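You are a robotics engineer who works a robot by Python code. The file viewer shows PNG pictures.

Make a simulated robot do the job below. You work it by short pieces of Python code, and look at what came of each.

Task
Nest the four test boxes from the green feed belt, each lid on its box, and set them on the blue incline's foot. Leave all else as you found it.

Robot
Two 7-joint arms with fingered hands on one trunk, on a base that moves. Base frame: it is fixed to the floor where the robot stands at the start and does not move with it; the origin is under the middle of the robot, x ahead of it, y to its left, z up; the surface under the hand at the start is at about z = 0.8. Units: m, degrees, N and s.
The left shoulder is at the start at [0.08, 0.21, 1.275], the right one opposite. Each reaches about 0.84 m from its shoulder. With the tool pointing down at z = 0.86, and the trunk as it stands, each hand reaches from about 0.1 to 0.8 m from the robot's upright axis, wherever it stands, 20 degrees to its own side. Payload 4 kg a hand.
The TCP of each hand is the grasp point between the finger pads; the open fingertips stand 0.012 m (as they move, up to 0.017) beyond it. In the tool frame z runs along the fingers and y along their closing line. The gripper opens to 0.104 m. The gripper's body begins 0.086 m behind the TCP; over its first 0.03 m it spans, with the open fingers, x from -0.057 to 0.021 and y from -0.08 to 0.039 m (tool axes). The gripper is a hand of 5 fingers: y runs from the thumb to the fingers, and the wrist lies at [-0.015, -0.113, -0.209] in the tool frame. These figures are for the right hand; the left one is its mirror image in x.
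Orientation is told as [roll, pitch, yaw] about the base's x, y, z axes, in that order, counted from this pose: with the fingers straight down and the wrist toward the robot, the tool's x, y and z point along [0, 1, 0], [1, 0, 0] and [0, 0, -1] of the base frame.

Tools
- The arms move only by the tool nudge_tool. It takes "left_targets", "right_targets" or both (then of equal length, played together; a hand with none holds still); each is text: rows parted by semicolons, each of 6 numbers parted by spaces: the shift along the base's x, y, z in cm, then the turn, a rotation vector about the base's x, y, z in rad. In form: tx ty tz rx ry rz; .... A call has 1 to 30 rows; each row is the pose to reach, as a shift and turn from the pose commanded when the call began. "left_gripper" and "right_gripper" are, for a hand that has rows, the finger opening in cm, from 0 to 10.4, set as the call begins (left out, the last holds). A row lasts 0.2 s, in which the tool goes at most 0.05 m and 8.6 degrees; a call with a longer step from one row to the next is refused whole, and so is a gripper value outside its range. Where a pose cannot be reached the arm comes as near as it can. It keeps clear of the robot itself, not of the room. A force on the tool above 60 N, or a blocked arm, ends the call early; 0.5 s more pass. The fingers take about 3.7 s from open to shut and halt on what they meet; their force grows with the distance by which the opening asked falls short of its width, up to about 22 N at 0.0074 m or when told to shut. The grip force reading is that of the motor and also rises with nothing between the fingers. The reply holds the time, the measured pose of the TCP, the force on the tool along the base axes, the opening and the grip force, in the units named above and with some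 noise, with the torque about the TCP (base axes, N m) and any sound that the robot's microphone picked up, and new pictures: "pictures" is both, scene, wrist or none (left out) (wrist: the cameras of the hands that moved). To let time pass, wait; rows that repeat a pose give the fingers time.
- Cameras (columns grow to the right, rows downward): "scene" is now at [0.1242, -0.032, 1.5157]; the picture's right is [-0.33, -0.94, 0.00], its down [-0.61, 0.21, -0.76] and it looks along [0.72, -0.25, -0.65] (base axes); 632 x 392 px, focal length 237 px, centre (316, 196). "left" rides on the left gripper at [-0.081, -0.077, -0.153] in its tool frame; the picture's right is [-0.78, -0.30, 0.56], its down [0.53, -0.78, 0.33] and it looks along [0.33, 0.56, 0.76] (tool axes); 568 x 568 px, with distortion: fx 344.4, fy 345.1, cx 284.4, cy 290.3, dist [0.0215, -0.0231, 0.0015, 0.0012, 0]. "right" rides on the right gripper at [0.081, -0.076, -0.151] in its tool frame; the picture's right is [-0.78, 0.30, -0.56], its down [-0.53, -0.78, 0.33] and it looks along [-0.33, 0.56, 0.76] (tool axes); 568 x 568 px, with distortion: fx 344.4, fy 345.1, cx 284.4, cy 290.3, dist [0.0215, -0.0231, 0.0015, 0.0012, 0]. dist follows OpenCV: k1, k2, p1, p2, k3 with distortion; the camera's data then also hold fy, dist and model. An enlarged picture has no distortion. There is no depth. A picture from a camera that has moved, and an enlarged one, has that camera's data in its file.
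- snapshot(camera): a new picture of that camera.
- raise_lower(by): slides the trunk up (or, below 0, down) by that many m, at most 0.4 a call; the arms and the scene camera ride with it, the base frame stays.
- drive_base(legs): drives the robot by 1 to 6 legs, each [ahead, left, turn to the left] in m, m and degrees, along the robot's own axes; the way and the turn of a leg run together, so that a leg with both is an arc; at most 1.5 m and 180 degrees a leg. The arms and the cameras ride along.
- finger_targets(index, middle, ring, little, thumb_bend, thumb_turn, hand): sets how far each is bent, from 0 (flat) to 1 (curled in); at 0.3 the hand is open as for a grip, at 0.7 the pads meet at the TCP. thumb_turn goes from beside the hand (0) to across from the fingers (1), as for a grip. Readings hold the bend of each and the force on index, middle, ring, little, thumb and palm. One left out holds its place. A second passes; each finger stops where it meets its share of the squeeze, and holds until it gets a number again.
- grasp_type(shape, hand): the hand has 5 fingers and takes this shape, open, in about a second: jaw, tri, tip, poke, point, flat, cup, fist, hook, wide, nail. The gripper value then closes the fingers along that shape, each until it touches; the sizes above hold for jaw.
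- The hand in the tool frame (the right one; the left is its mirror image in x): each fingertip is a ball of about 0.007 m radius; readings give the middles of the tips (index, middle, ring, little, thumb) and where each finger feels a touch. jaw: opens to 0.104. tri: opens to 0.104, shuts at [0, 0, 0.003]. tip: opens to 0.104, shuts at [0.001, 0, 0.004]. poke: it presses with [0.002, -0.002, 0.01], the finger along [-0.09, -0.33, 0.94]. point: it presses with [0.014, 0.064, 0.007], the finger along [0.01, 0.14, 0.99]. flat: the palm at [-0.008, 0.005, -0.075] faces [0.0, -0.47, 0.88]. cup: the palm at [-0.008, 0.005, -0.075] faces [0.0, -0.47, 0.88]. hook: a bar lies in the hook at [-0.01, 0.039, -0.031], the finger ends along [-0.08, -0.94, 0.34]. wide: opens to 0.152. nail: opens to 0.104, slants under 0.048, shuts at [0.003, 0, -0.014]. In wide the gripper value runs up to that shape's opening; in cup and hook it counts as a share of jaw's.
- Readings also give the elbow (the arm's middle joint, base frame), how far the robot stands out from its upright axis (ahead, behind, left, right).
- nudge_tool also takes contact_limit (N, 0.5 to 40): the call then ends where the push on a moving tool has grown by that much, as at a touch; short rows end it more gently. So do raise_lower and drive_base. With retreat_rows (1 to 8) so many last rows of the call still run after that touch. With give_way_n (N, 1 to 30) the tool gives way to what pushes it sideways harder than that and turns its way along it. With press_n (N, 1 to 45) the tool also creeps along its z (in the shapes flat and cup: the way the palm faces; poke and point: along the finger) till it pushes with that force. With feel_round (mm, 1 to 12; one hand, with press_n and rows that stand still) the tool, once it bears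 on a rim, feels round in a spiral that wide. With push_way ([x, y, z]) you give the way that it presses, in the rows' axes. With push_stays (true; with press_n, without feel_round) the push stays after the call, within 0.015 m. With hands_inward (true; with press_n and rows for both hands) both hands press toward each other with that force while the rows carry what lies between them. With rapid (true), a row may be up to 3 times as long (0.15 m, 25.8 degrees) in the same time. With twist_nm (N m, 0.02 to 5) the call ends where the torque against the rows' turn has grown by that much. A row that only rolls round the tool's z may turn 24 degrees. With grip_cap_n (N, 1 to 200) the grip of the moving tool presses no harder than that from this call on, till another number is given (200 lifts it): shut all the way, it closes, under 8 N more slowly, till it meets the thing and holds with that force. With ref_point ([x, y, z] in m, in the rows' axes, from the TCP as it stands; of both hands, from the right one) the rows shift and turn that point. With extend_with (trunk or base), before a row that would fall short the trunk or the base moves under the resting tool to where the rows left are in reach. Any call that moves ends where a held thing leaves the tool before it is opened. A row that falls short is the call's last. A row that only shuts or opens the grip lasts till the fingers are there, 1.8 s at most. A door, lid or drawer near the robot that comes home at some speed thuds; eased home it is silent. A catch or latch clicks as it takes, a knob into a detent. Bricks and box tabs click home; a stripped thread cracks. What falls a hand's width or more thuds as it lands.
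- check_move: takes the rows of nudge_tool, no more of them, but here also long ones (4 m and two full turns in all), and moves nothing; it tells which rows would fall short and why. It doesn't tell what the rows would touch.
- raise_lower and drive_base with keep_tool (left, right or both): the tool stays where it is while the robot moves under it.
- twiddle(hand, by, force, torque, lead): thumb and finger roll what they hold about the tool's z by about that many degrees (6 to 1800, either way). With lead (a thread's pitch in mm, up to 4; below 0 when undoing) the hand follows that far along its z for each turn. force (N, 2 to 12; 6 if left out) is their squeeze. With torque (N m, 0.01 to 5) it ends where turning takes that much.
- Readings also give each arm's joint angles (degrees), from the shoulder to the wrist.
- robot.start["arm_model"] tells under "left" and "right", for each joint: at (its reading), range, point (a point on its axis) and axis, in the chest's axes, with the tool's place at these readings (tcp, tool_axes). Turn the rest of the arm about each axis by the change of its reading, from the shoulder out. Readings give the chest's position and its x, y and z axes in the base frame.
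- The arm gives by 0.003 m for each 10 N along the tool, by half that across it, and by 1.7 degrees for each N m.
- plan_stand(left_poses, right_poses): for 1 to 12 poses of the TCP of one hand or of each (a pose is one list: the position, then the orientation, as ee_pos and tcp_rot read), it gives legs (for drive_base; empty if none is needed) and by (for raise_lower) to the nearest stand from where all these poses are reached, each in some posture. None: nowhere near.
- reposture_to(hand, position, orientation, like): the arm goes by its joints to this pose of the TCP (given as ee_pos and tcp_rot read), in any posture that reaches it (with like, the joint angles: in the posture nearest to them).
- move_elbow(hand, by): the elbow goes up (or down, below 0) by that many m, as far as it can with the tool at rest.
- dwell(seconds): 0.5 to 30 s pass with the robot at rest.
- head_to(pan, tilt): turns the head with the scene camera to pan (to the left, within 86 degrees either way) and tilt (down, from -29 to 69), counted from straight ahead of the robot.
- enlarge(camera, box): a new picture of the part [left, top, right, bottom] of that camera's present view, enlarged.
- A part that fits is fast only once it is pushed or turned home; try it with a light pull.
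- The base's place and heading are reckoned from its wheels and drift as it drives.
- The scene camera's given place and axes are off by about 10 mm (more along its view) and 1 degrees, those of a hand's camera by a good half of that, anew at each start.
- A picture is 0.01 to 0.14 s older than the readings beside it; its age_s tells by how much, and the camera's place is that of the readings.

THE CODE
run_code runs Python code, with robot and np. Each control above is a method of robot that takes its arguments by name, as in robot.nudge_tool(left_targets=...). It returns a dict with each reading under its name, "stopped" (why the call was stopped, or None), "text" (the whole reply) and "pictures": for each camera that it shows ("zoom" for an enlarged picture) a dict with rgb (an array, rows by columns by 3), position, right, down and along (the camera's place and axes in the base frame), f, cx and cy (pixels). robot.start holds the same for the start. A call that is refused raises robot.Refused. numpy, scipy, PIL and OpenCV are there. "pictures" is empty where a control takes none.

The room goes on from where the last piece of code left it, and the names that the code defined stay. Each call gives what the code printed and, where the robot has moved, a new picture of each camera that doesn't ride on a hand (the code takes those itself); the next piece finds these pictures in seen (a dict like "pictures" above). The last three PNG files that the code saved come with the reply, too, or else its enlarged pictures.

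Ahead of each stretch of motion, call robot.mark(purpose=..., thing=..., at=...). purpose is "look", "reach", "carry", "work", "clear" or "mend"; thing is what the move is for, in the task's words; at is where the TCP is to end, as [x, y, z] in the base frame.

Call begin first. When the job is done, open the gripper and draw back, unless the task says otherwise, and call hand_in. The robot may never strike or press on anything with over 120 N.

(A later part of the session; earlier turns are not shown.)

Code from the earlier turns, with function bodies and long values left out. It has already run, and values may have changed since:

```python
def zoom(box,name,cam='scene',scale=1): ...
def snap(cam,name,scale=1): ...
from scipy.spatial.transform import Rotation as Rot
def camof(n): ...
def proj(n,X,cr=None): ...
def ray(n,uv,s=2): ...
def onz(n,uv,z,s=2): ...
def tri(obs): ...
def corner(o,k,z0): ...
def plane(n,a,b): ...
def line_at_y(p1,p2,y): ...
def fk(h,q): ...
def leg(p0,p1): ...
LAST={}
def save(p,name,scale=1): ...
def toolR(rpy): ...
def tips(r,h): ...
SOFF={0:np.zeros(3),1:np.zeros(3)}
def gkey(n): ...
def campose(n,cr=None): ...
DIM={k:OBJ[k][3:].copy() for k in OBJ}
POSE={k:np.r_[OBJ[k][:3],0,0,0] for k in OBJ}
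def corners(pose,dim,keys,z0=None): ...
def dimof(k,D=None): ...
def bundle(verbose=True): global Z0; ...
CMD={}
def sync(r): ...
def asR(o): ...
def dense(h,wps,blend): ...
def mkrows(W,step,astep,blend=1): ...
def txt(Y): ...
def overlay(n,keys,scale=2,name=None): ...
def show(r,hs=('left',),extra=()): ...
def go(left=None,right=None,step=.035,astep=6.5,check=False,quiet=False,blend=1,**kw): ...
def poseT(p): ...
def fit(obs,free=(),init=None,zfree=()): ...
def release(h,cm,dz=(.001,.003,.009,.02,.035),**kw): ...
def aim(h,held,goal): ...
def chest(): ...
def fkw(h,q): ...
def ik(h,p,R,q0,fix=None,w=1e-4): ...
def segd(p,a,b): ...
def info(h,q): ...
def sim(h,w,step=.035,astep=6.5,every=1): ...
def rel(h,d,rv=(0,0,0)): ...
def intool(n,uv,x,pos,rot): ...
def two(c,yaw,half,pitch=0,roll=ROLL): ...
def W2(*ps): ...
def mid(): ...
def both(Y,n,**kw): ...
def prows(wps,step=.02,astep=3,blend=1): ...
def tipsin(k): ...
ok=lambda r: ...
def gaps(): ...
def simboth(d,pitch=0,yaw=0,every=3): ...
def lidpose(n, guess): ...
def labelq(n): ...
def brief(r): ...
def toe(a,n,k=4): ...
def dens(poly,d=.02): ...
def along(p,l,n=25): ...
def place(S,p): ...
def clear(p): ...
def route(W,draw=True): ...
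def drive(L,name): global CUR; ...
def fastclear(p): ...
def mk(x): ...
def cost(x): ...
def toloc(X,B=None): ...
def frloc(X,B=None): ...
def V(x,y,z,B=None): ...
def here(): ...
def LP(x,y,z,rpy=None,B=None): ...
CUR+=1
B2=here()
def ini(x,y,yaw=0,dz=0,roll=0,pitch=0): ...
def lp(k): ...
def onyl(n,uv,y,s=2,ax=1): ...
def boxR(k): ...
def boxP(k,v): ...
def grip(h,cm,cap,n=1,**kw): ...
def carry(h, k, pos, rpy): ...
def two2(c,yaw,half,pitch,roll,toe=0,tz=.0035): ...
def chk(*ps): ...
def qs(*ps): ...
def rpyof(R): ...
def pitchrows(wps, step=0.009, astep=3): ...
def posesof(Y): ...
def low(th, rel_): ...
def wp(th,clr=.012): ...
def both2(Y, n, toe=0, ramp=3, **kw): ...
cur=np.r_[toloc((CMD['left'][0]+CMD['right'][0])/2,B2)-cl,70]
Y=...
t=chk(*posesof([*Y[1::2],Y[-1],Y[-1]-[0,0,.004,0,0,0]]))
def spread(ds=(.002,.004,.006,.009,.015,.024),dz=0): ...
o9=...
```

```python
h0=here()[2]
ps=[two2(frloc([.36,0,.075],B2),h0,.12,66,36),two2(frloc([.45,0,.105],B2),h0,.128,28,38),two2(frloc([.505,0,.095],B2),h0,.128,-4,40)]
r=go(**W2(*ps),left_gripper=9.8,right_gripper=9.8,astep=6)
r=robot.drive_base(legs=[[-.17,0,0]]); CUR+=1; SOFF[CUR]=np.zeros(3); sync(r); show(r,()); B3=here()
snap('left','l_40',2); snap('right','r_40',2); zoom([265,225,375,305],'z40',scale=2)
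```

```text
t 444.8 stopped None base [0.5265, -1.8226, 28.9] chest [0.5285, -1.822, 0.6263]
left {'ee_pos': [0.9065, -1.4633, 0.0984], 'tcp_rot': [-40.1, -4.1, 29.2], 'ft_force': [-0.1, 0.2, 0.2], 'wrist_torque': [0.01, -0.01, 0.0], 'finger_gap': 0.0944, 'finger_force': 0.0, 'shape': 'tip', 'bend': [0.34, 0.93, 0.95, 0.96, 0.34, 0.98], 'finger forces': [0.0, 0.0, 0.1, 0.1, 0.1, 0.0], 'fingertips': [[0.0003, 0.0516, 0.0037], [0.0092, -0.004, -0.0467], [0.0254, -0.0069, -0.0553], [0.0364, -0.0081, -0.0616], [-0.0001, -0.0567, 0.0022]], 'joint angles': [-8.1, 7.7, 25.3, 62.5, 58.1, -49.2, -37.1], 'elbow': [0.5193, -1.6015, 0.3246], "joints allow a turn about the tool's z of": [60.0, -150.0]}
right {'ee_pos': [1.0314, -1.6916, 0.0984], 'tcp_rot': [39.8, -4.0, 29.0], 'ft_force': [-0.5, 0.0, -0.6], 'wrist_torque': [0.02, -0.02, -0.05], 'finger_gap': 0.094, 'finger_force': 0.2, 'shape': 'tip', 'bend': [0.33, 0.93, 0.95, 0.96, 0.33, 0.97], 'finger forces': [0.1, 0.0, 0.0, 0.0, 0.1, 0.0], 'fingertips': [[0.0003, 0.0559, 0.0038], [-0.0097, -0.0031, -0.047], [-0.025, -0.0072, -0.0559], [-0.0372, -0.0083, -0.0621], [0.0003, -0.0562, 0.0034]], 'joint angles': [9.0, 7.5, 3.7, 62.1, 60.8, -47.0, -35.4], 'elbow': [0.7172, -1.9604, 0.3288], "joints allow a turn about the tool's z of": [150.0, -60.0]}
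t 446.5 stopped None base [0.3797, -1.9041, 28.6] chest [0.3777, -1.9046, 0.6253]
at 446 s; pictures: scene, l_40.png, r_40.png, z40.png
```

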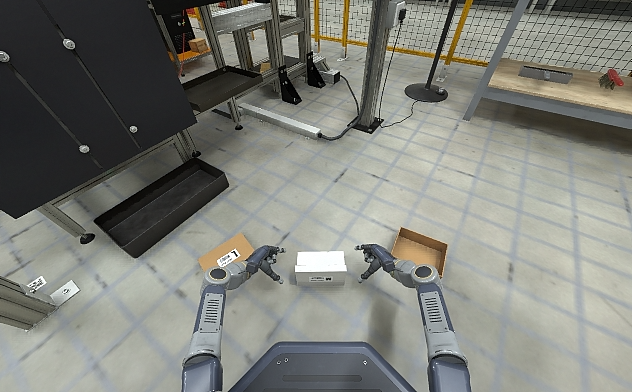

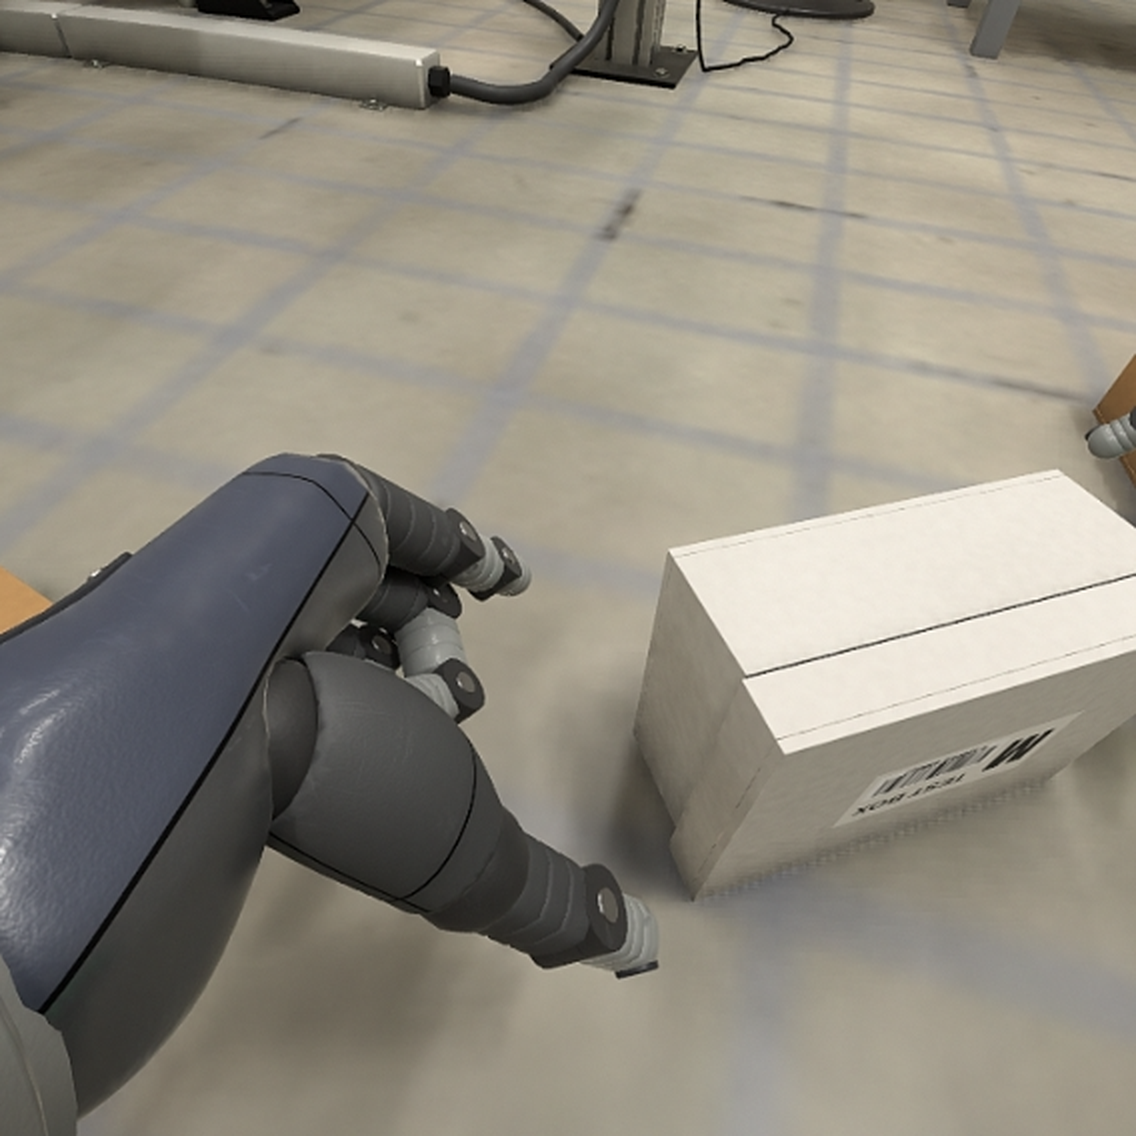

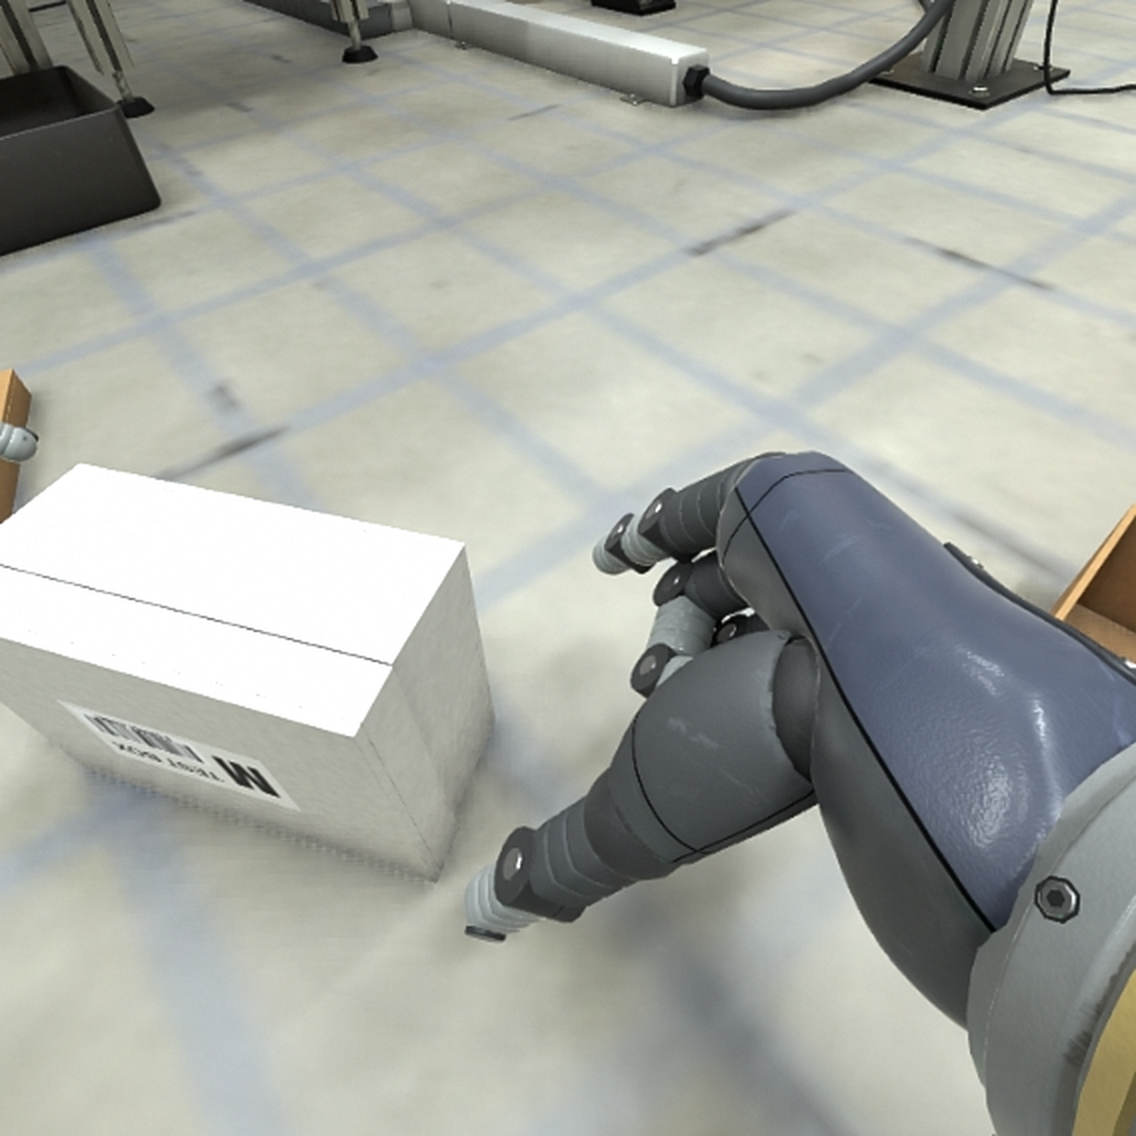

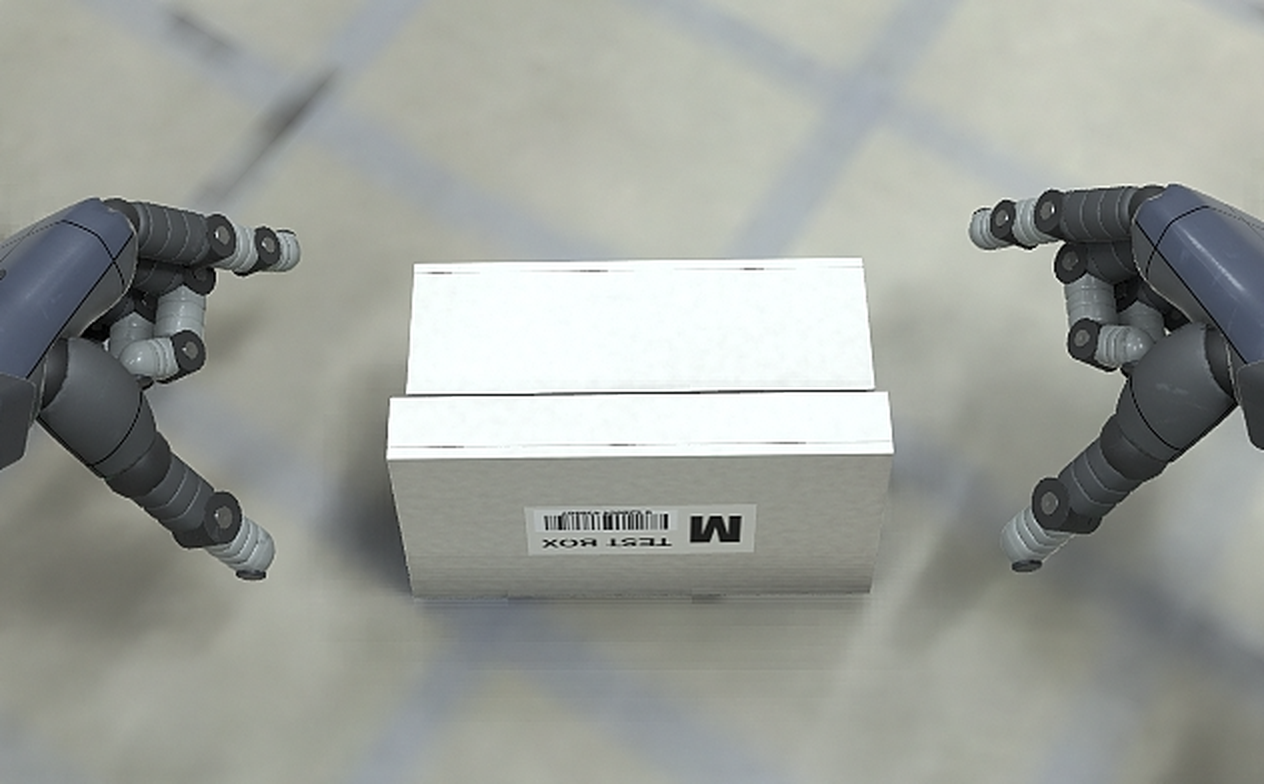

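```python
o9={'Ms_1':{'l_40':{'tFL':(669,549),'tFR':(1057,470),'bFL':(634,737)},'r_40':{'tFR':(465,543),'tFL':(79,463),'bFR':(496,723)},'z40':{'tFL':(414,264),'tFR':(862,258)}},
'Mls_1':{'l_40':{'tFL':(742,679),'tNL':(783,753),'bNL':(693,901),'bFL':(669,844)},'r_40':{'tFR':(394,666),'tNR':(355,737),'bNR':(433,882)},'z40':{'tFL':(389,398),'tNL':(386,460),'tFR':(888,391),'tNR':(894,453),'bNL':(413,598),'bNR':(869,593)}}}
fit(o9,free=tuple(o9))
for k in o9: lp(k); print([ (n,toloc(X,B3)[[0,2]]) for n,X in zip(['tFL','tNL','bFL','bNL'],corners(POSE[k],dimof(k),['tFL','tNL','bFL','bNL']))])
ym=np.degrees(POSE['Ms_1'][2]); f=boxP('Ms_1',[.0253,0,.082])
c1=f+V(-.038,0,0)
ps=[two2(c1+[0,0,.003],ym,.10,-4,40),two2(c1,ym,.066,-4,40)]
r=go(**W2(*ps),step=.008)
snap('left','l_41',1); snap('right','r_41',1)
```

```text
[('Ms_1', 'l_40', 1.5), ('Ms_1', 'r_40', 2.0), ('Ms_1', 'z40', 1.1), ('Mls_1', 'l_40', 2.2), ('Mls_1', 'r_40', 4.3), ('Mls_1', 'z40', 2.7)]
Ms_1 [ 0.8261 -1.6596  0.0008] rpy [ 0.1   4.37 29.24] sd [0.0008 0.0007 0.0007] [0.22 0.29 0.2 ]
Mls_1 [ 0.7972 -1.675  -0.0011] rpy [ 0.01 -0.03 28.95] sd [0.0007 0.0007 0.0008] [0.14 0.15 0.13]
Ms_1 local [0.5089 0.001  0.0008] roll,pitch,yaw [0.1  4.37 0.64]
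[('tFL', array([0.5415, 0.1063])), ('tNL', array([0.491 , 0.1102])), ('bFL', array([ 0.5333, -0.001 ])), ('bNL', array([0.4828, 0.0029]))]
Mls_1 local [ 0.4762  0.0013 -0.0011] roll,pitch,yaw [ 0.01 -0.03  0.35]
[('tFL', array([0.4861, 0.1153])), ('tNL', array([0.4653, 0.1153])), ('bFL', array([ 0.4861, -0.0011])), ('bNL', array([ 0.4653, -0.0011]))]
t 449.0 stopped None base [0.3795, -1.9042, 28.6] chest [0.3776, -1.9047, 0.6253]
left {'ee_pos': [0.7859, -1.6023, 0.0826], 'tcp_rot': [-40.1, -4.0, 29.1], 'ft_force': [0.2, -0.5, -1.2], 'wrist_torque': [-0.03, 0.0, 0.05], 'finger_gap': 0.095, 'finger_force': 0.1, 'shape': 'tip', 'bend': [0.32, 0.93, 0.95, 0.96, 0.34, 0.98], 'finger forces': [0.5, 0.1, 0.0, 0.0, 0.0, 0.1], 'fingertips': [[0.0007, 0.0567, 0.0026], [0.0092, -0.004, -0.0467], [0.0254, -0.0069, -0.0553], [0.0364, -0.0081, -0.0616], [-0.0001, -0.0567, 0.0022]], 'touch': [[-0.0062, 0.0427, -0.0108], None, None, None, None], 'joint angles': [-15.9, 7.0, 20.2, 60.0, 60.8, -37.4, -32.9], 'elbow': [0.3673, -1.684, 0.326], "joints allow a turn about the tool's z of": [60.0, -10.0]}
right {'ee_pos': [0.8536, -1.7212, 0.0845], 'tcp_rot': [39.9, -4.1, 29.2], 'ft_force': [0.9, -1.3, 0.7], 'wrist_torque': [0.02, 0.02, -0.05], 'finger_gap': 0.094, 'finger_force': 0.2, 'shape': 'tip', 'bend': [0.32, 0.93, 0.95, 0.96, 0.33, 0.97], 'finger forces': [0.0, 1.1, 0.0, 0.0, 0.1, 0.0], 'fingertips': [[0.0003, 0.0559, 0.0038], [-0.0097, -0.0031, -0.047], [-0.025, -0.0072, -0.0559], [-0.0372, -0.0083, -0.0621], [0.0004, -0.0571, 0.002]], 'touch': [None, [-0.005, 0.0328, -0.025], None, None, None], 'joint angles': [1.5, 7.5, -0.7, 59.4, 62.6, -36.5, -31.5], 'elbow': [0.5677, -2.042, 0.3258], "joints allow a turn about the tool's z of": [10.0, -60.0]}
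at 449 s; pictures: scene, l_41.png, r_41.png
```

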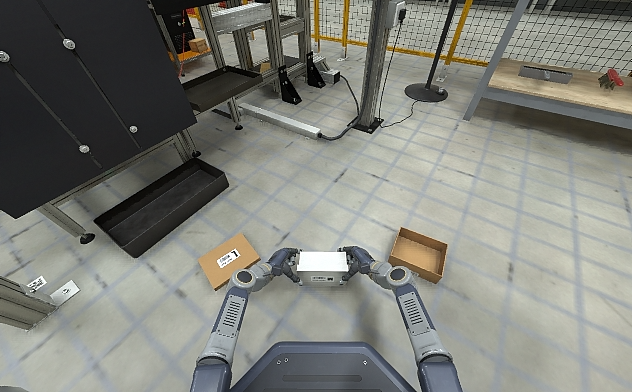

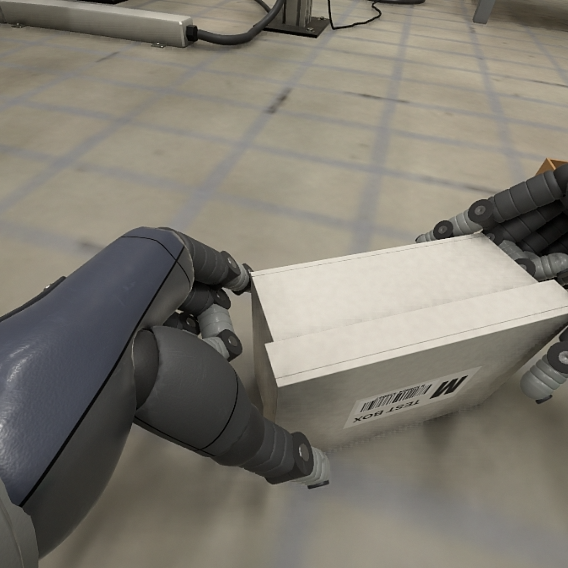

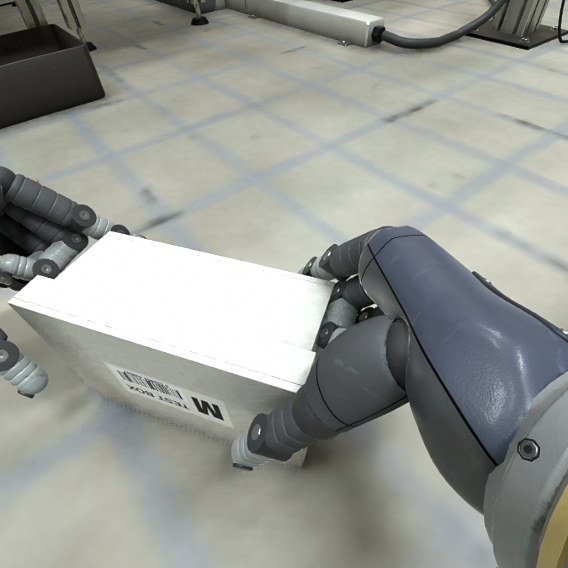

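```python
r=go(left=[rel('left',V(.003,.001,0)),rel('left',V(.009,.001,0))],right=[rel('right',V(.003,-.003,0)),rel('right',V(.009,-.003,0))],step=.0016,left_gripper=3.5,right_gripper=3.5,grip_cap_n=7)
r=robot.nudge_tool(left_targets=txt(np.zeros((5,6))),right_targets=txt(np.zeros((5,6)))); show(r,('left','right'))
snap('left','l_42',2); snap('right','r_42',2); zoom([275,230,365,295],'z42',scale=2)
```

```text
t 456.1 stopped None base [0.3795, -1.9042, 28.6] chest [0.3776, -1.9047, 0.6253]
left {'ee_pos': [0.7935, -1.5997, 0.0834], 'tcp_rot': [-40.1, -3.9, 28.9], 'ft_force': [1.3, -2.9, 0.4], 'wrist_torque': [-0.04, 0.09, -0.09], 'finger_gap': 0.0594, 'finger_force': 7.6, 'shape': 'tip', 'bend': [0.42, 1.0, 1.0, 1.0, 0.54, 1.0], 'finger forces': [4.9, 0.1, 0.0, 0.0, 5.3, 0.0], 'fingertips': [[-0.0015, 0.0436, 0.004], [0.0087, -0.0021, -0.0593], [0.0248, -0.0043, -0.0654], [0.0367, -0.0062, -0.0716], [-0.0015, -0.0266, 0.0029]], 'touch': [[-0.0018, 0.038, 0.0042], None, None, None, [-0.0002, -0.0222, 0.0045]], 'joint angles': [-15.3, 8.8, 20.4, 58.2, 60.1, -38.0, -33.3], 'elbow': [0.3751, -1.6837, 0.3236], "joints allow a turn about the tool's z of": [60.0, -10.0]}
right {'ee_pos': [0.8621, -1.7191, 0.0844], 'tcp_rot': [39.8, -3.9, 29.4], 'ft_force': [-1.1, 1.0, 0.1], 'wrist_torque': [-0.05, 0.01, 0.08], 'finger_gap': 0.0593, 'finger_force': 7.3, 'shape': 'tip', 'bend': [0.44, 1.0, 1.0, 1.0, 0.52, 1.0], 'finger forces': [5.1, 0.0, 0.1, 0.1, 5.7, 0.0], 'fingertips': [[0.0, 0.0394, 0.0052], [-0.0083, -0.0021, -0.0587], [-0.0248, -0.0038, -0.0648], [-0.0371, -0.0046, -0.0703], [0.0004, -0.0309, 0.0035]], 'touch': [[0.0001, 0.034, 0.004], None, None, None, [-0.0004, -0.025, 0.0037]], 'joint angles': [1.7, 9.6, -0.6, 57.1, 62.9, -36.8, -32.1], 'elbow': [0.5735, -2.0384, 0.3274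], "joints allow a turn about the tool's z of": [10.0, -50.0]}
t 457.2 stopped None base [0.3795, -1.9042, 28.6] chest [0.3776, -1.9047, 0.6253]
left {'ee_pos': [0.7934, -1.5997, 0.0835], 'tcp_rot': [-40.1, -3.9, 28.9], 'ft_force': [2.0, -2.1, 0.0], 'mean force': [0.79, -2.23, -0.09], 'wrist_torque': [-0.06, 0.06, -0.09], 'finger_gap': 0.0589, 'finger_force': 6.7, 'shape': 'tip', 'bend': [0.42, 1.0, 1.0, 1.0, 0.52, 1.0], 'finger forces': [5.2, 0.0, 0.0, 0.0, 5.8, 0.1], 'fingertips': [[-0.0015, 0.0436, 0.004], [0.0087, -0.0021, -0.0593], [0.0248, -0.0043, -0.0654], [0.0367, -0.0062, -0.0716], [-0.0015, -0.0266, 0.0029]], 'touch': [[-0.0015, 0.038, 0.0036], None, None, None, [0.0005, -0.0204, 0.0047]], 'joint angles': [-15.2, 8.8, 20.4, 58.2, 60.0, -38.1, -33.3], 'elbow': [0.3751, -1.6837, 0.3236], "joints allow a turn about the tool's z of": [60.0, -10.0]}
right {'ee_pos': [0.8622, -1.7191, 0.0845], 'tcp_rot': [39.8, -3.9, 29.4], 'ft_force': [-2.1, 1.2, -0.6], 'mean force': [-1.98, 1.71, 0.26], 'wrist_torque': [-0.03, 0.0, 0.09], 'finger_gap': 0.0595, 'finger_force': 6.8, 'shape': 'tip', 'bend': [0.44, 1.0, 1.0, 1.0, 0.51, 1.0], 'finger forces': [5.2, 0.0, 0.0, 0.0, 6.1, 0.0], 'fingertips': [[0.0, 0.0394, 0.0052], [-0.0083, -0.0021, -0.0587], [-0.0248, -0.0038, -0.0648], [-0.0371, -0.0046, -0.0703], [0.0004, -0.0309, 0.0035]], 'touch': [[-0.0001, 0.0344, 0.0039], None, None, None, [-0.0001, -0.0251, 0.0041]], 'joint angles': [1.7, 9.6, -0.6, 57.1, 62.9, -36.8, -32.0], 'elbow': [0.5735, -2.0384, 0.3274], "joints allow a turn about the tool's z of": [10.0, -50.0]}
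at 459 s; pictures: scene, l_42.png, r_42.png, z42.png
```

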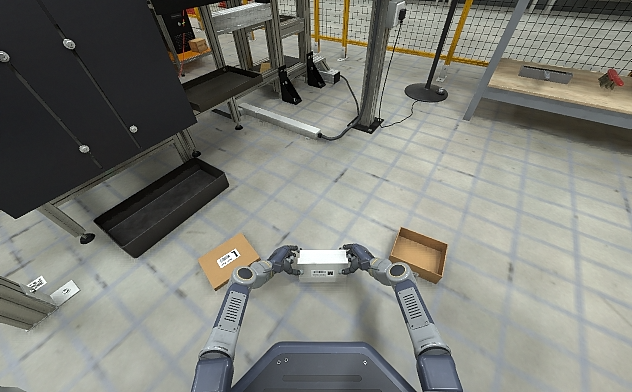

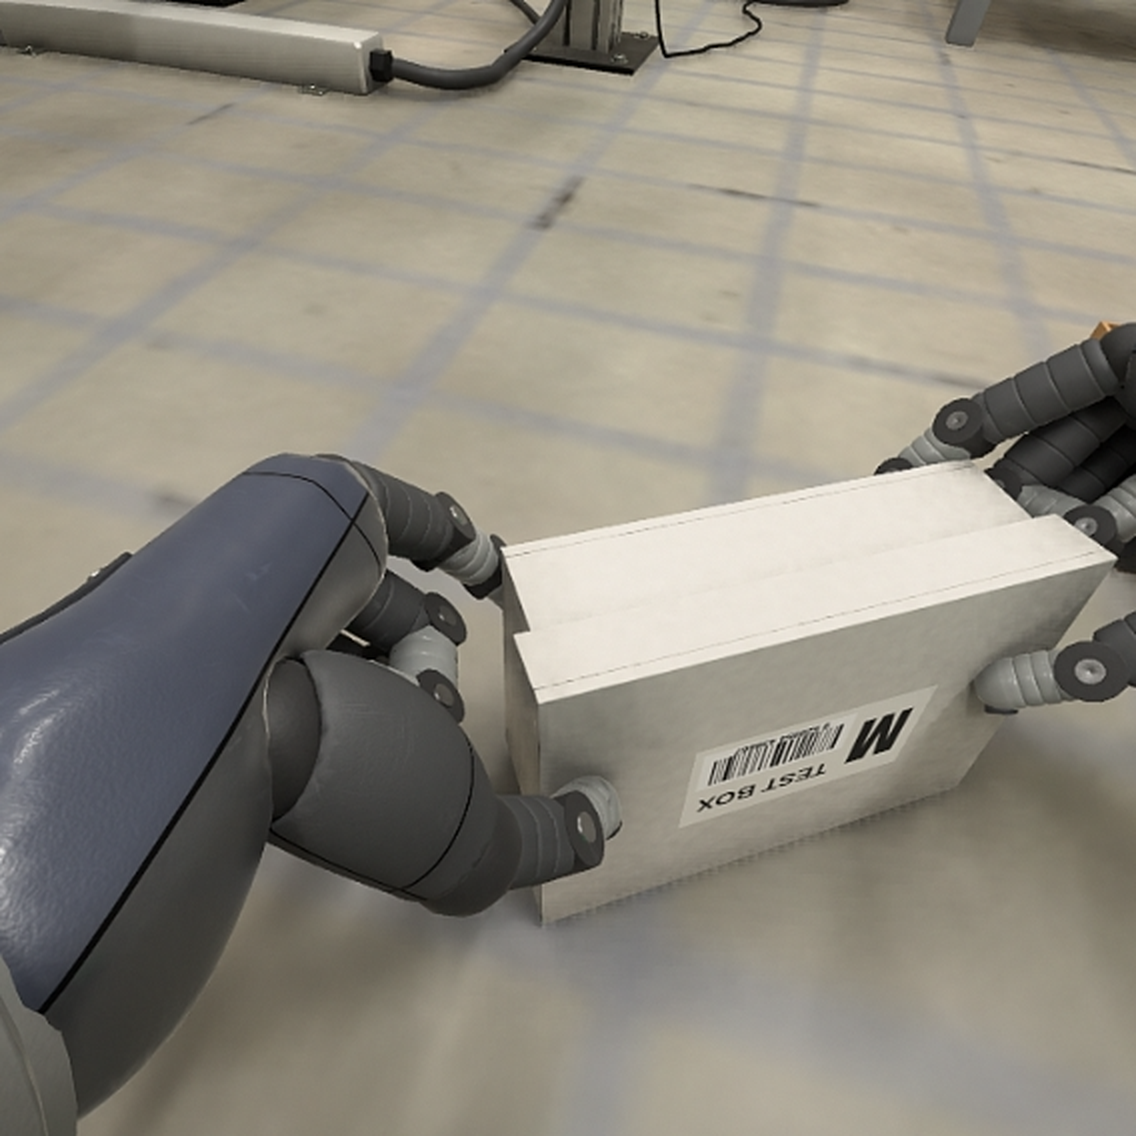

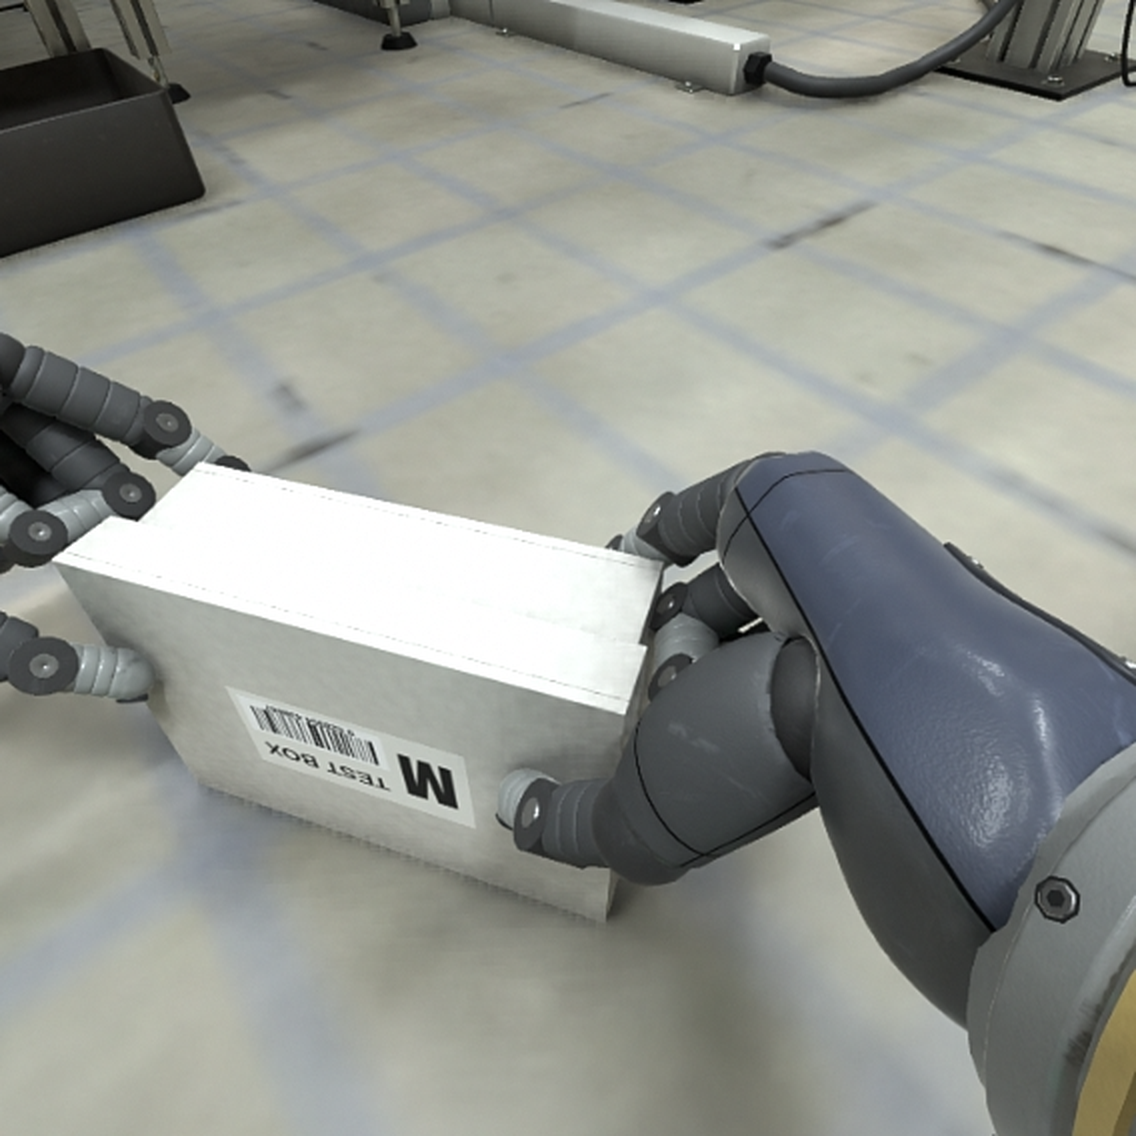

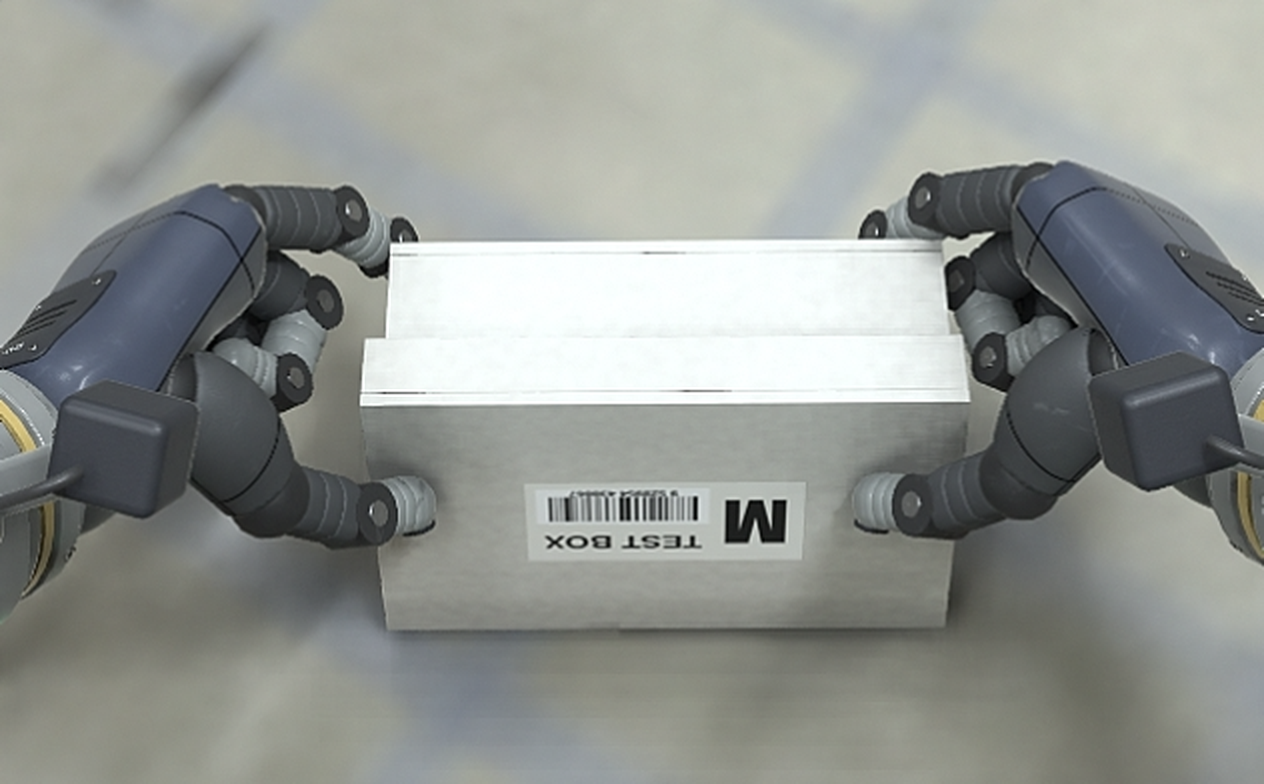

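```python
r=go(left=[rel('left',V(0,0,.007))],right=[rel('right',V(0,0,.007))],step=.0015,grip_cap_n=13)
snap('left','l_43b',2); snap('right','r_43b',2)
```

```text
t 462.3 stopped None base [0.3795, -1.9042, 28.6] chest [0.3777, -1.9047, 0.6253]
left {'ee_pos': [0.7936, -1.5992, 0.0876], 'tcp_rot': [-40.1, -4.0, 29.0], 'ft_force': [1.9, -2.3, -1.1], 'wrist_torque': [-0.02, 0.04, -0.02], 'finger_gap': 0.0547, 'finger_force': 13.1, 'shape': 'tip', 'bend': [0.44, 1.0, 1.0, 1.0, 0.57, 1.0], 'finger forces': [11.3, 0.0, 0.1, 0.0, 11.0, 0.1], 'fingertips': [[-0.001, 0.0394, 0.0057], [0.0087, -0.0021, -0.0593], [0.0248, -0.0043, -0.0654], [0.0367, -0.0062, -0.0716], [-0.0007, -0.0238, 0.0029]], 'touch': [[-0.001, 0.0359, 0.0042], None, None, None, [0.0005, -0.0198, 0.0033]], 'joint angles': [-15.4, 8.4, 20.2, 59.9, 58.9, -38.3, -31.4], 'elbow': [0.3761, -1.6841, 0.3285], "joints allow a turn about the tool's z of": [60.0, -140.0]}
right {'ee_pos': [0.863, -1.7188, 0.0903], 'tcp_rot': [39.8, -4.0, 29.4], 'ft_force': [-2.1, 2.7, -0.6], 'wrist_torque': [0.03, 0.0, 0.05], 'finger_gap': 0.0524, 'finger_force': 13.0, 'shape': 'tip', 'bend': [0.47, 1.0, 1.0, 1.0, 0.54, 1.0], 'finger forces': [11.0, 0.0, 0.0, 0.1, 11.2, 0.0], 'fingertips': [[0.0, 0.0355, 0.005], [-0.0083, -0.0021, -0.0587], [-0.0248, -0.0038, -0.0648], [-0.0371, -0.0046, -0.0703], [0.0005, -0.0282, 0.004]], 'touch': [[0.0007, 0.0314, 0.0045], None, None, None, [-0.0001, -0.0227, 0.0031]], 'joint angles': [1.7, 9.1, -0.7, 59.0, 61.3, -37.4, -30.1], 'elbow': [0.5737, -2.0393, 0.3263], "joints allow a turn about the tool's z of": [140.0, -60.0]}
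at 463 s; pictures: scene, l_43b.png, r_43b.png
```

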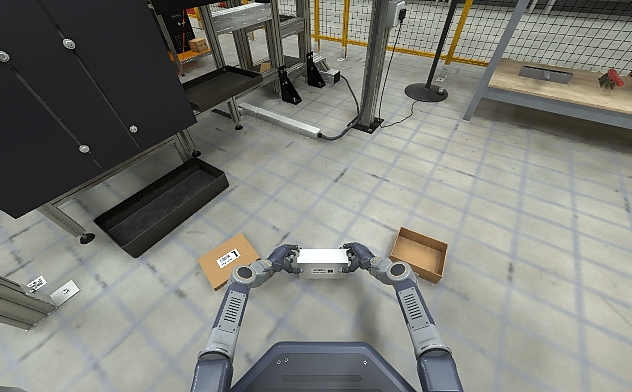

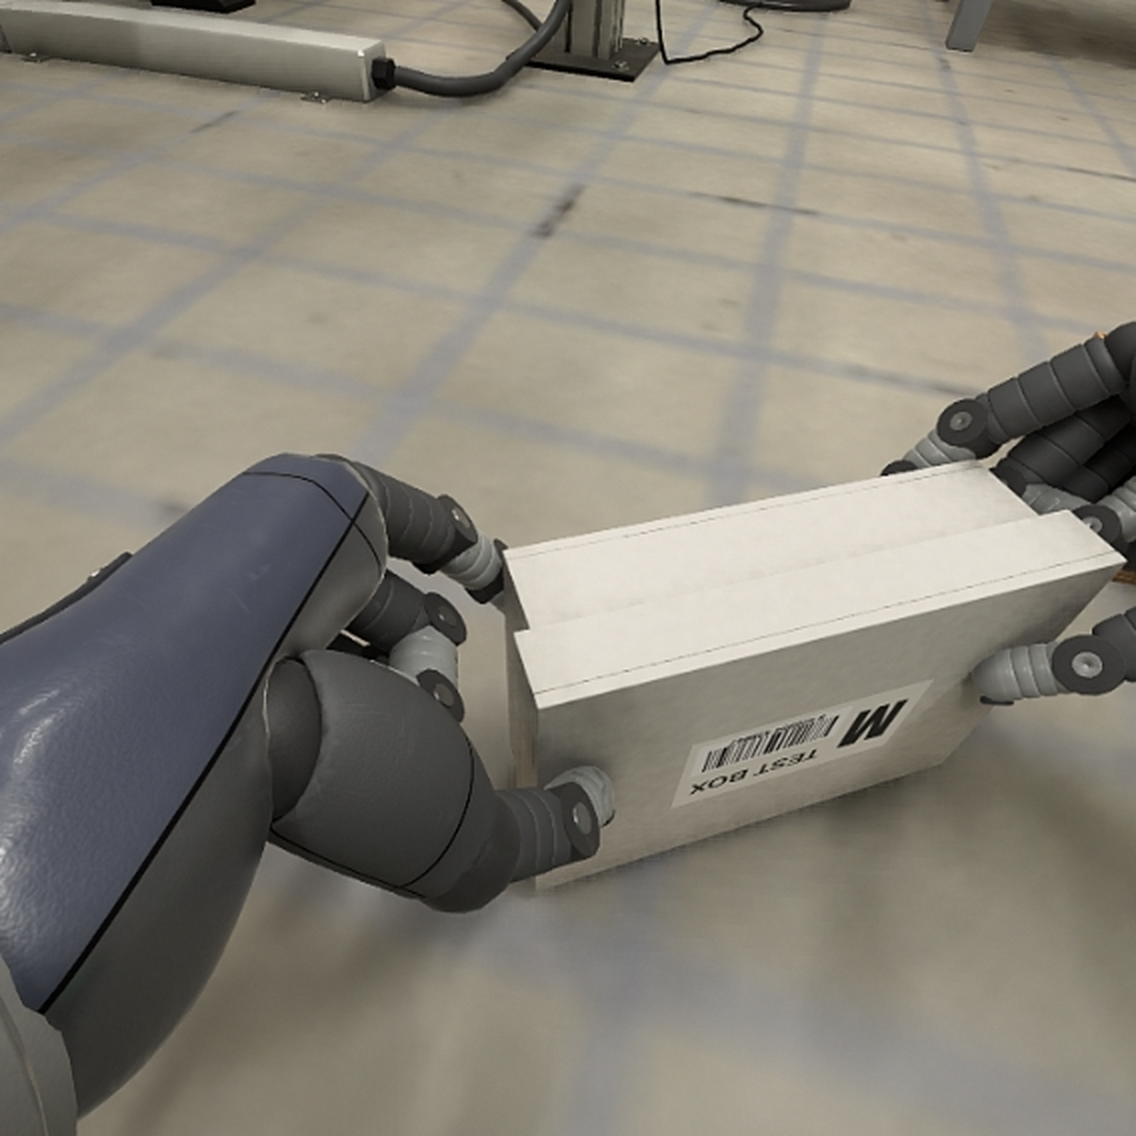

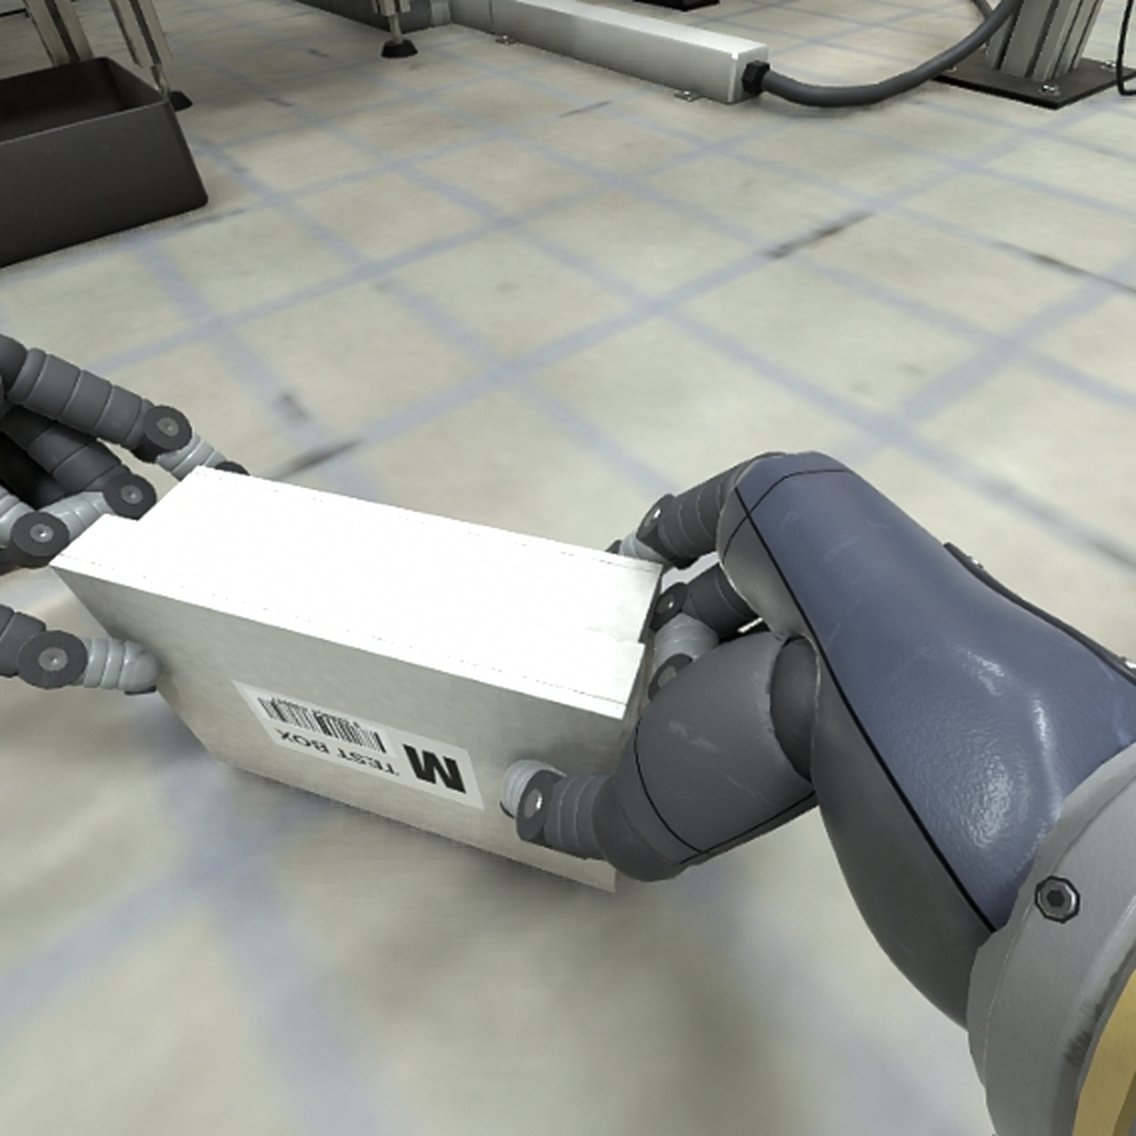

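```python
o9={'Mls_1':{'l_43b':{'tFL':(514,632),'tNL':(538,708),'bNL':(538,890),'tNR':(1127,562),'tFR':(1069,510),'bNR':(941,764)},'r_43b':{'tFL':(106,513),'tNL':(49,562),'tNR':(620,718),'tFR':(645,645),'bNR':(616,892),'bNL':(218,759)}}}
fit(o9,free=tuple(o9)); lp('Mls_1')
c=(CMD['left'][0]+CMD['right'][0])/2; cl=toloc((np.array(LAST['left_ee_pos'])+LAST['right_ee_pos'])/2,B3)
E=[toloc(boxP('Mls_1',v),B3)-cl for v in([-.0104,0,0],[.0104,0,0],[.0432,0,.0044],[.0432,0,.112])]; rel_=[(e[0],e[2]) for e in E]; print(cl,np.array(rel_))
TH=75-np.degrees(POSE['Mls_1'][5]); xe=.405
def wp(th,clr): return [(xe-cl[0])*th/TH,0,low(th,rel_)+clr-cl[2],th]
Y=pitchrows([wp(12,.008),wp(30,.009),wp(50,.008),wp(TH-2,.005),wp(TH,.0005)],step=.007,astep=3); print(len(Y),Y[-1],TH)
ps=posesof(Y)
for i,p in enumerate(ps):
    k=min(1,(i+1)/3); p['left']=(p['left'][0]+V(0,-.0012*k,0),p['left'][1]); p['right']=(p['right'][0]+V(0,.0008*k,0),p['right'][1])
print(chk(*ps[1::2],ps[-1])); qs(ps[len(ps)//2],ps[-1])
def play(ps,**kw):
    a={h+'_targets':txt(np.array([np.r_[p[h][0]-CMD[h][0],Rot.from_matrix(p[h][1]@CMD[h][1].T).as_rotvec()] for p in ps])) for h in ps[0]}
    r=robot.nudge_tool(**a,**kw); show(r,tuple(ps[0]))
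    if r['stopped']: sync(r)
    else: CMD.update(ps[-1])
    return r
r=play(ps[:14])
```

```text
[('Mls_1', 'l_43b', 2.4), ('Mls_1', 'r_43b', 1.6)]
Mls_1 [ 0.8207 -1.6711  0.0061] rpy [-0.58  1.57 28.23] sd [0.0007 0.0007 0.0006] [0.14 0.15 0.12]
Mls_1 local [ 0.4989 -0.0065  0.0061] roll,pitch,yaw [-0.58  1.57 -0.37]
[0.5112 0.0005 0.089 ] [[-0.0229 -0.0826]
 [-0.0021 -0.0832]
 [ 0.0308 -0.0797]
 [ 0.0338  0.0279]]
27 [-0.0932 -0.0508 -0.0362 -0.6135  1.1253  0.    ] 73.43378925977194
['every row is in reach']
left [-11.  19.  17.  58.  27. -71.  11.] 0.0 elbow [0.15 0.19 0.34] wrist [0.45 0.21 0.28] 0.117
left [ -1.  41.  12.  10.  20. -79.  19.] 0.0 elbow [0.26 0.2  0.39] wrist [0.51 0.21 0.22] 0.117
right [  4.  19.  -4.  56.  35. -69.  13.] 0.0 elbow [ 0.16 -0.22  0.34] wrist [ 0.45 -0.22  0.28] 0.117
right [  1.  44.  -4.   4.  36. -76.  17.] 0.0 elbow [ 0.27 -0.21  0.4 ] wrist [ 0.51 -0.22  0.21] 0.117
t 468.4 stopped None base [0.3795, -1.9042, 28.6] chest [0.3779, -1.9046, 0.6253]
left {'ee_pos': [0.744, -1.6278, 0.0908], 'tcp_rot': [-39.7, 34.4, 29.6], 'ft_force': [1.8, -2.6, -1.9], 'wrist_torque': [-0.01, 0.02, -0.02], 'finger_gap': 0.0533, 'finger_force': 12.8, 'shape': 'tip', 'bend': [0.44, 1.0, 1.0, 1.0, 0.56, 1.0], 'finger forces': [11.2, 0.0, 0.0, 0.1, 10.5, 0.0], 'fingertips': [[-0.0007, 0.0401, 0.0043], [0.0087, -0.0021, -0.0593], [0.0248, -0.0043, -0.0654], [0.0367, -0.0062, -0.0716], [-0.0009, -0.0236, 0.0011]], 'touch': [[-0.001, 0.0364, 0.0039], None, None, None, [-0.0013, -0.0185, 0.003]], 'joint angles': [-12.2, 17.5, 18.9, 59.2, 27.3, -71.2, 10.6], 'elbow': [0.4174, -1.6666, 0.3389], "joints allow a turn about the tool's z of": [60.0, -80.0]}
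right {'ee_pos': [0.8135, -1.7449, 0.0913], 'tcp_rot': [40.7, 34.7, 29.3], 'ft_force': [-1.5, 3.5, -0.1], 'wrist_torque': [0.0, 0.01, 0.03], 'finger_gap': 0.0513, 'finger_force': 13.0, 'shape': 'tip', 'bend': [0.46, 1.0, 1.0, 1.0, 0.55, 1.0], 'finger forces': [12.0, 0.1, 0.1, 0.0, 11.3, 0.1], 'fingertips': [[-0.0001, 0.0367, 0.0043], [-0.0083, -0.0021, -0.0587], [-0.0248, -0.0038, -0.0648], [-0.0371, -0.0046, -0.0703], [0.0005, -0.0274, 0.0035]], 'touch': [[0.001, 0.0328, 0.0043], None, None, None, [0.0002, -0.0223, 0.0031]], 'joint angles': [2.4, 18.7, -1.9, 56.4, 34.7, -69.5, 12.5], 'elbow': [0.6193, -2.0175, 0.3357], "joints allow a turn about the tool's z of": [80.0, -60.0]}
at 468 s; pictures: scene
```

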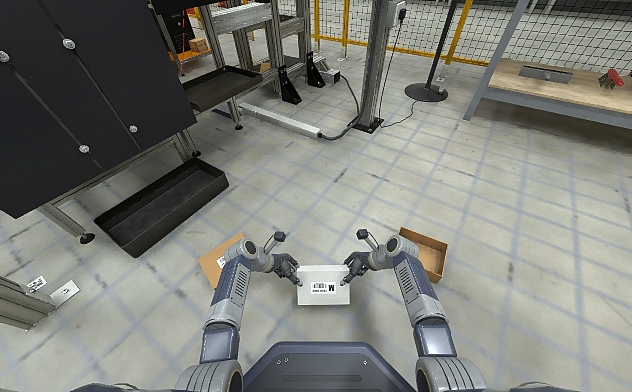

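```python
rest=[{h:(p[h][0]+V(-.014*(i+1)/13,0,0),p[h][1]) for h in p} for i,p in enumerate(ps[14:])]
r=play(rest)
print([tips(r,h)[0][2] for h in('left','right')])
snap('left','l_44b',2); snap('right','r_44b',2)
```

```text
t 473.4 stopped None base [0.3795, -1.9042, 28.6] chest [0.3781, -1.9045, 0.6253]
left {'ee_pos': [0.6885, -1.6584, 0.0547], 'tcp_rot': [-39.3, 69.4, 29.6], 'ft_force': [0.3, -2.0, -0.1], 'wrist_torque': [-0.02, -0.04, -0.01], 'finger_gap': 0.0539, 'finger_force': 12.9, 'shape': 'tip', 'bend': [0.44, 1.0, 1.0, 1.0, 0.55, 1.0], 'finger forces': [11.3, 0.0, 0.0, 0.0, 10.9, 0.1], 'fingertips': [[-0.0007, 0.0401, 0.0043], [0.0087, -0.0021, -0.0593], [0.0248, -0.0043, -0.0654], [0.0367, -0.0062, -0.0716], [-0.0009, -0.0236, 0.0011]], 'touch': [[-0.0012, 0.0354, 0.0038], None, None, None, [0.0009, -0.0188, 0.0026]], 'joint angles': [-4.2, 34.4, 17.3, 22.2, 17.7, -83.3, 19.7], 'elbow': [0.4914, -1.6246, 0.3684], "joints allow a turn about the tool's z of": [40.0, -20.0]}
right {'ee_pos': [0.7564, -1.7781, 0.053], 'tcp_rot': [42.7, 69.2, 31.2], 'ft_force': [-0.4, 1.8, -1.7], 'wrist_torque': [0.03, 0.02, 0.0], 'finger_gap': 0.0513, 'finger_force': 13.3, 'shape': 'tip', 'bend': [0.46, 1.0, 1.0, 1.0, 0.54, 1.0], 'finger forces': [12.3, 0.1, 0.0, 0.0, 11.2, 0.1], 'fingertips': [[-0.0001, 0.0367, 0.0043], [-0.0083, -0.0021, -0.0587], [-0.0248, -0.0038, -0.0648], [-0.0371, -0.0046, -0.0703], [0.0003, -0.0272, 0.0032]], 'touch': [[-0.0004, 0.0327, 0.004], None, None, None, [-0.0002, -0.0219, 0.0028]], 'joint angles': [1.6, 35.8, -2.0, 18.2, 33.2, -80.9, 19.8], 'elbow': [0.6881, -1.9795, 0.3712], "joints allow a turn about the tool's z of": [20.0, -30.0]}
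[np.float64(0.01614924983160681), np.float64(0.017545630609320455)]
at 474 s; pictures: scene, l_44b.png, r_44b.png
```

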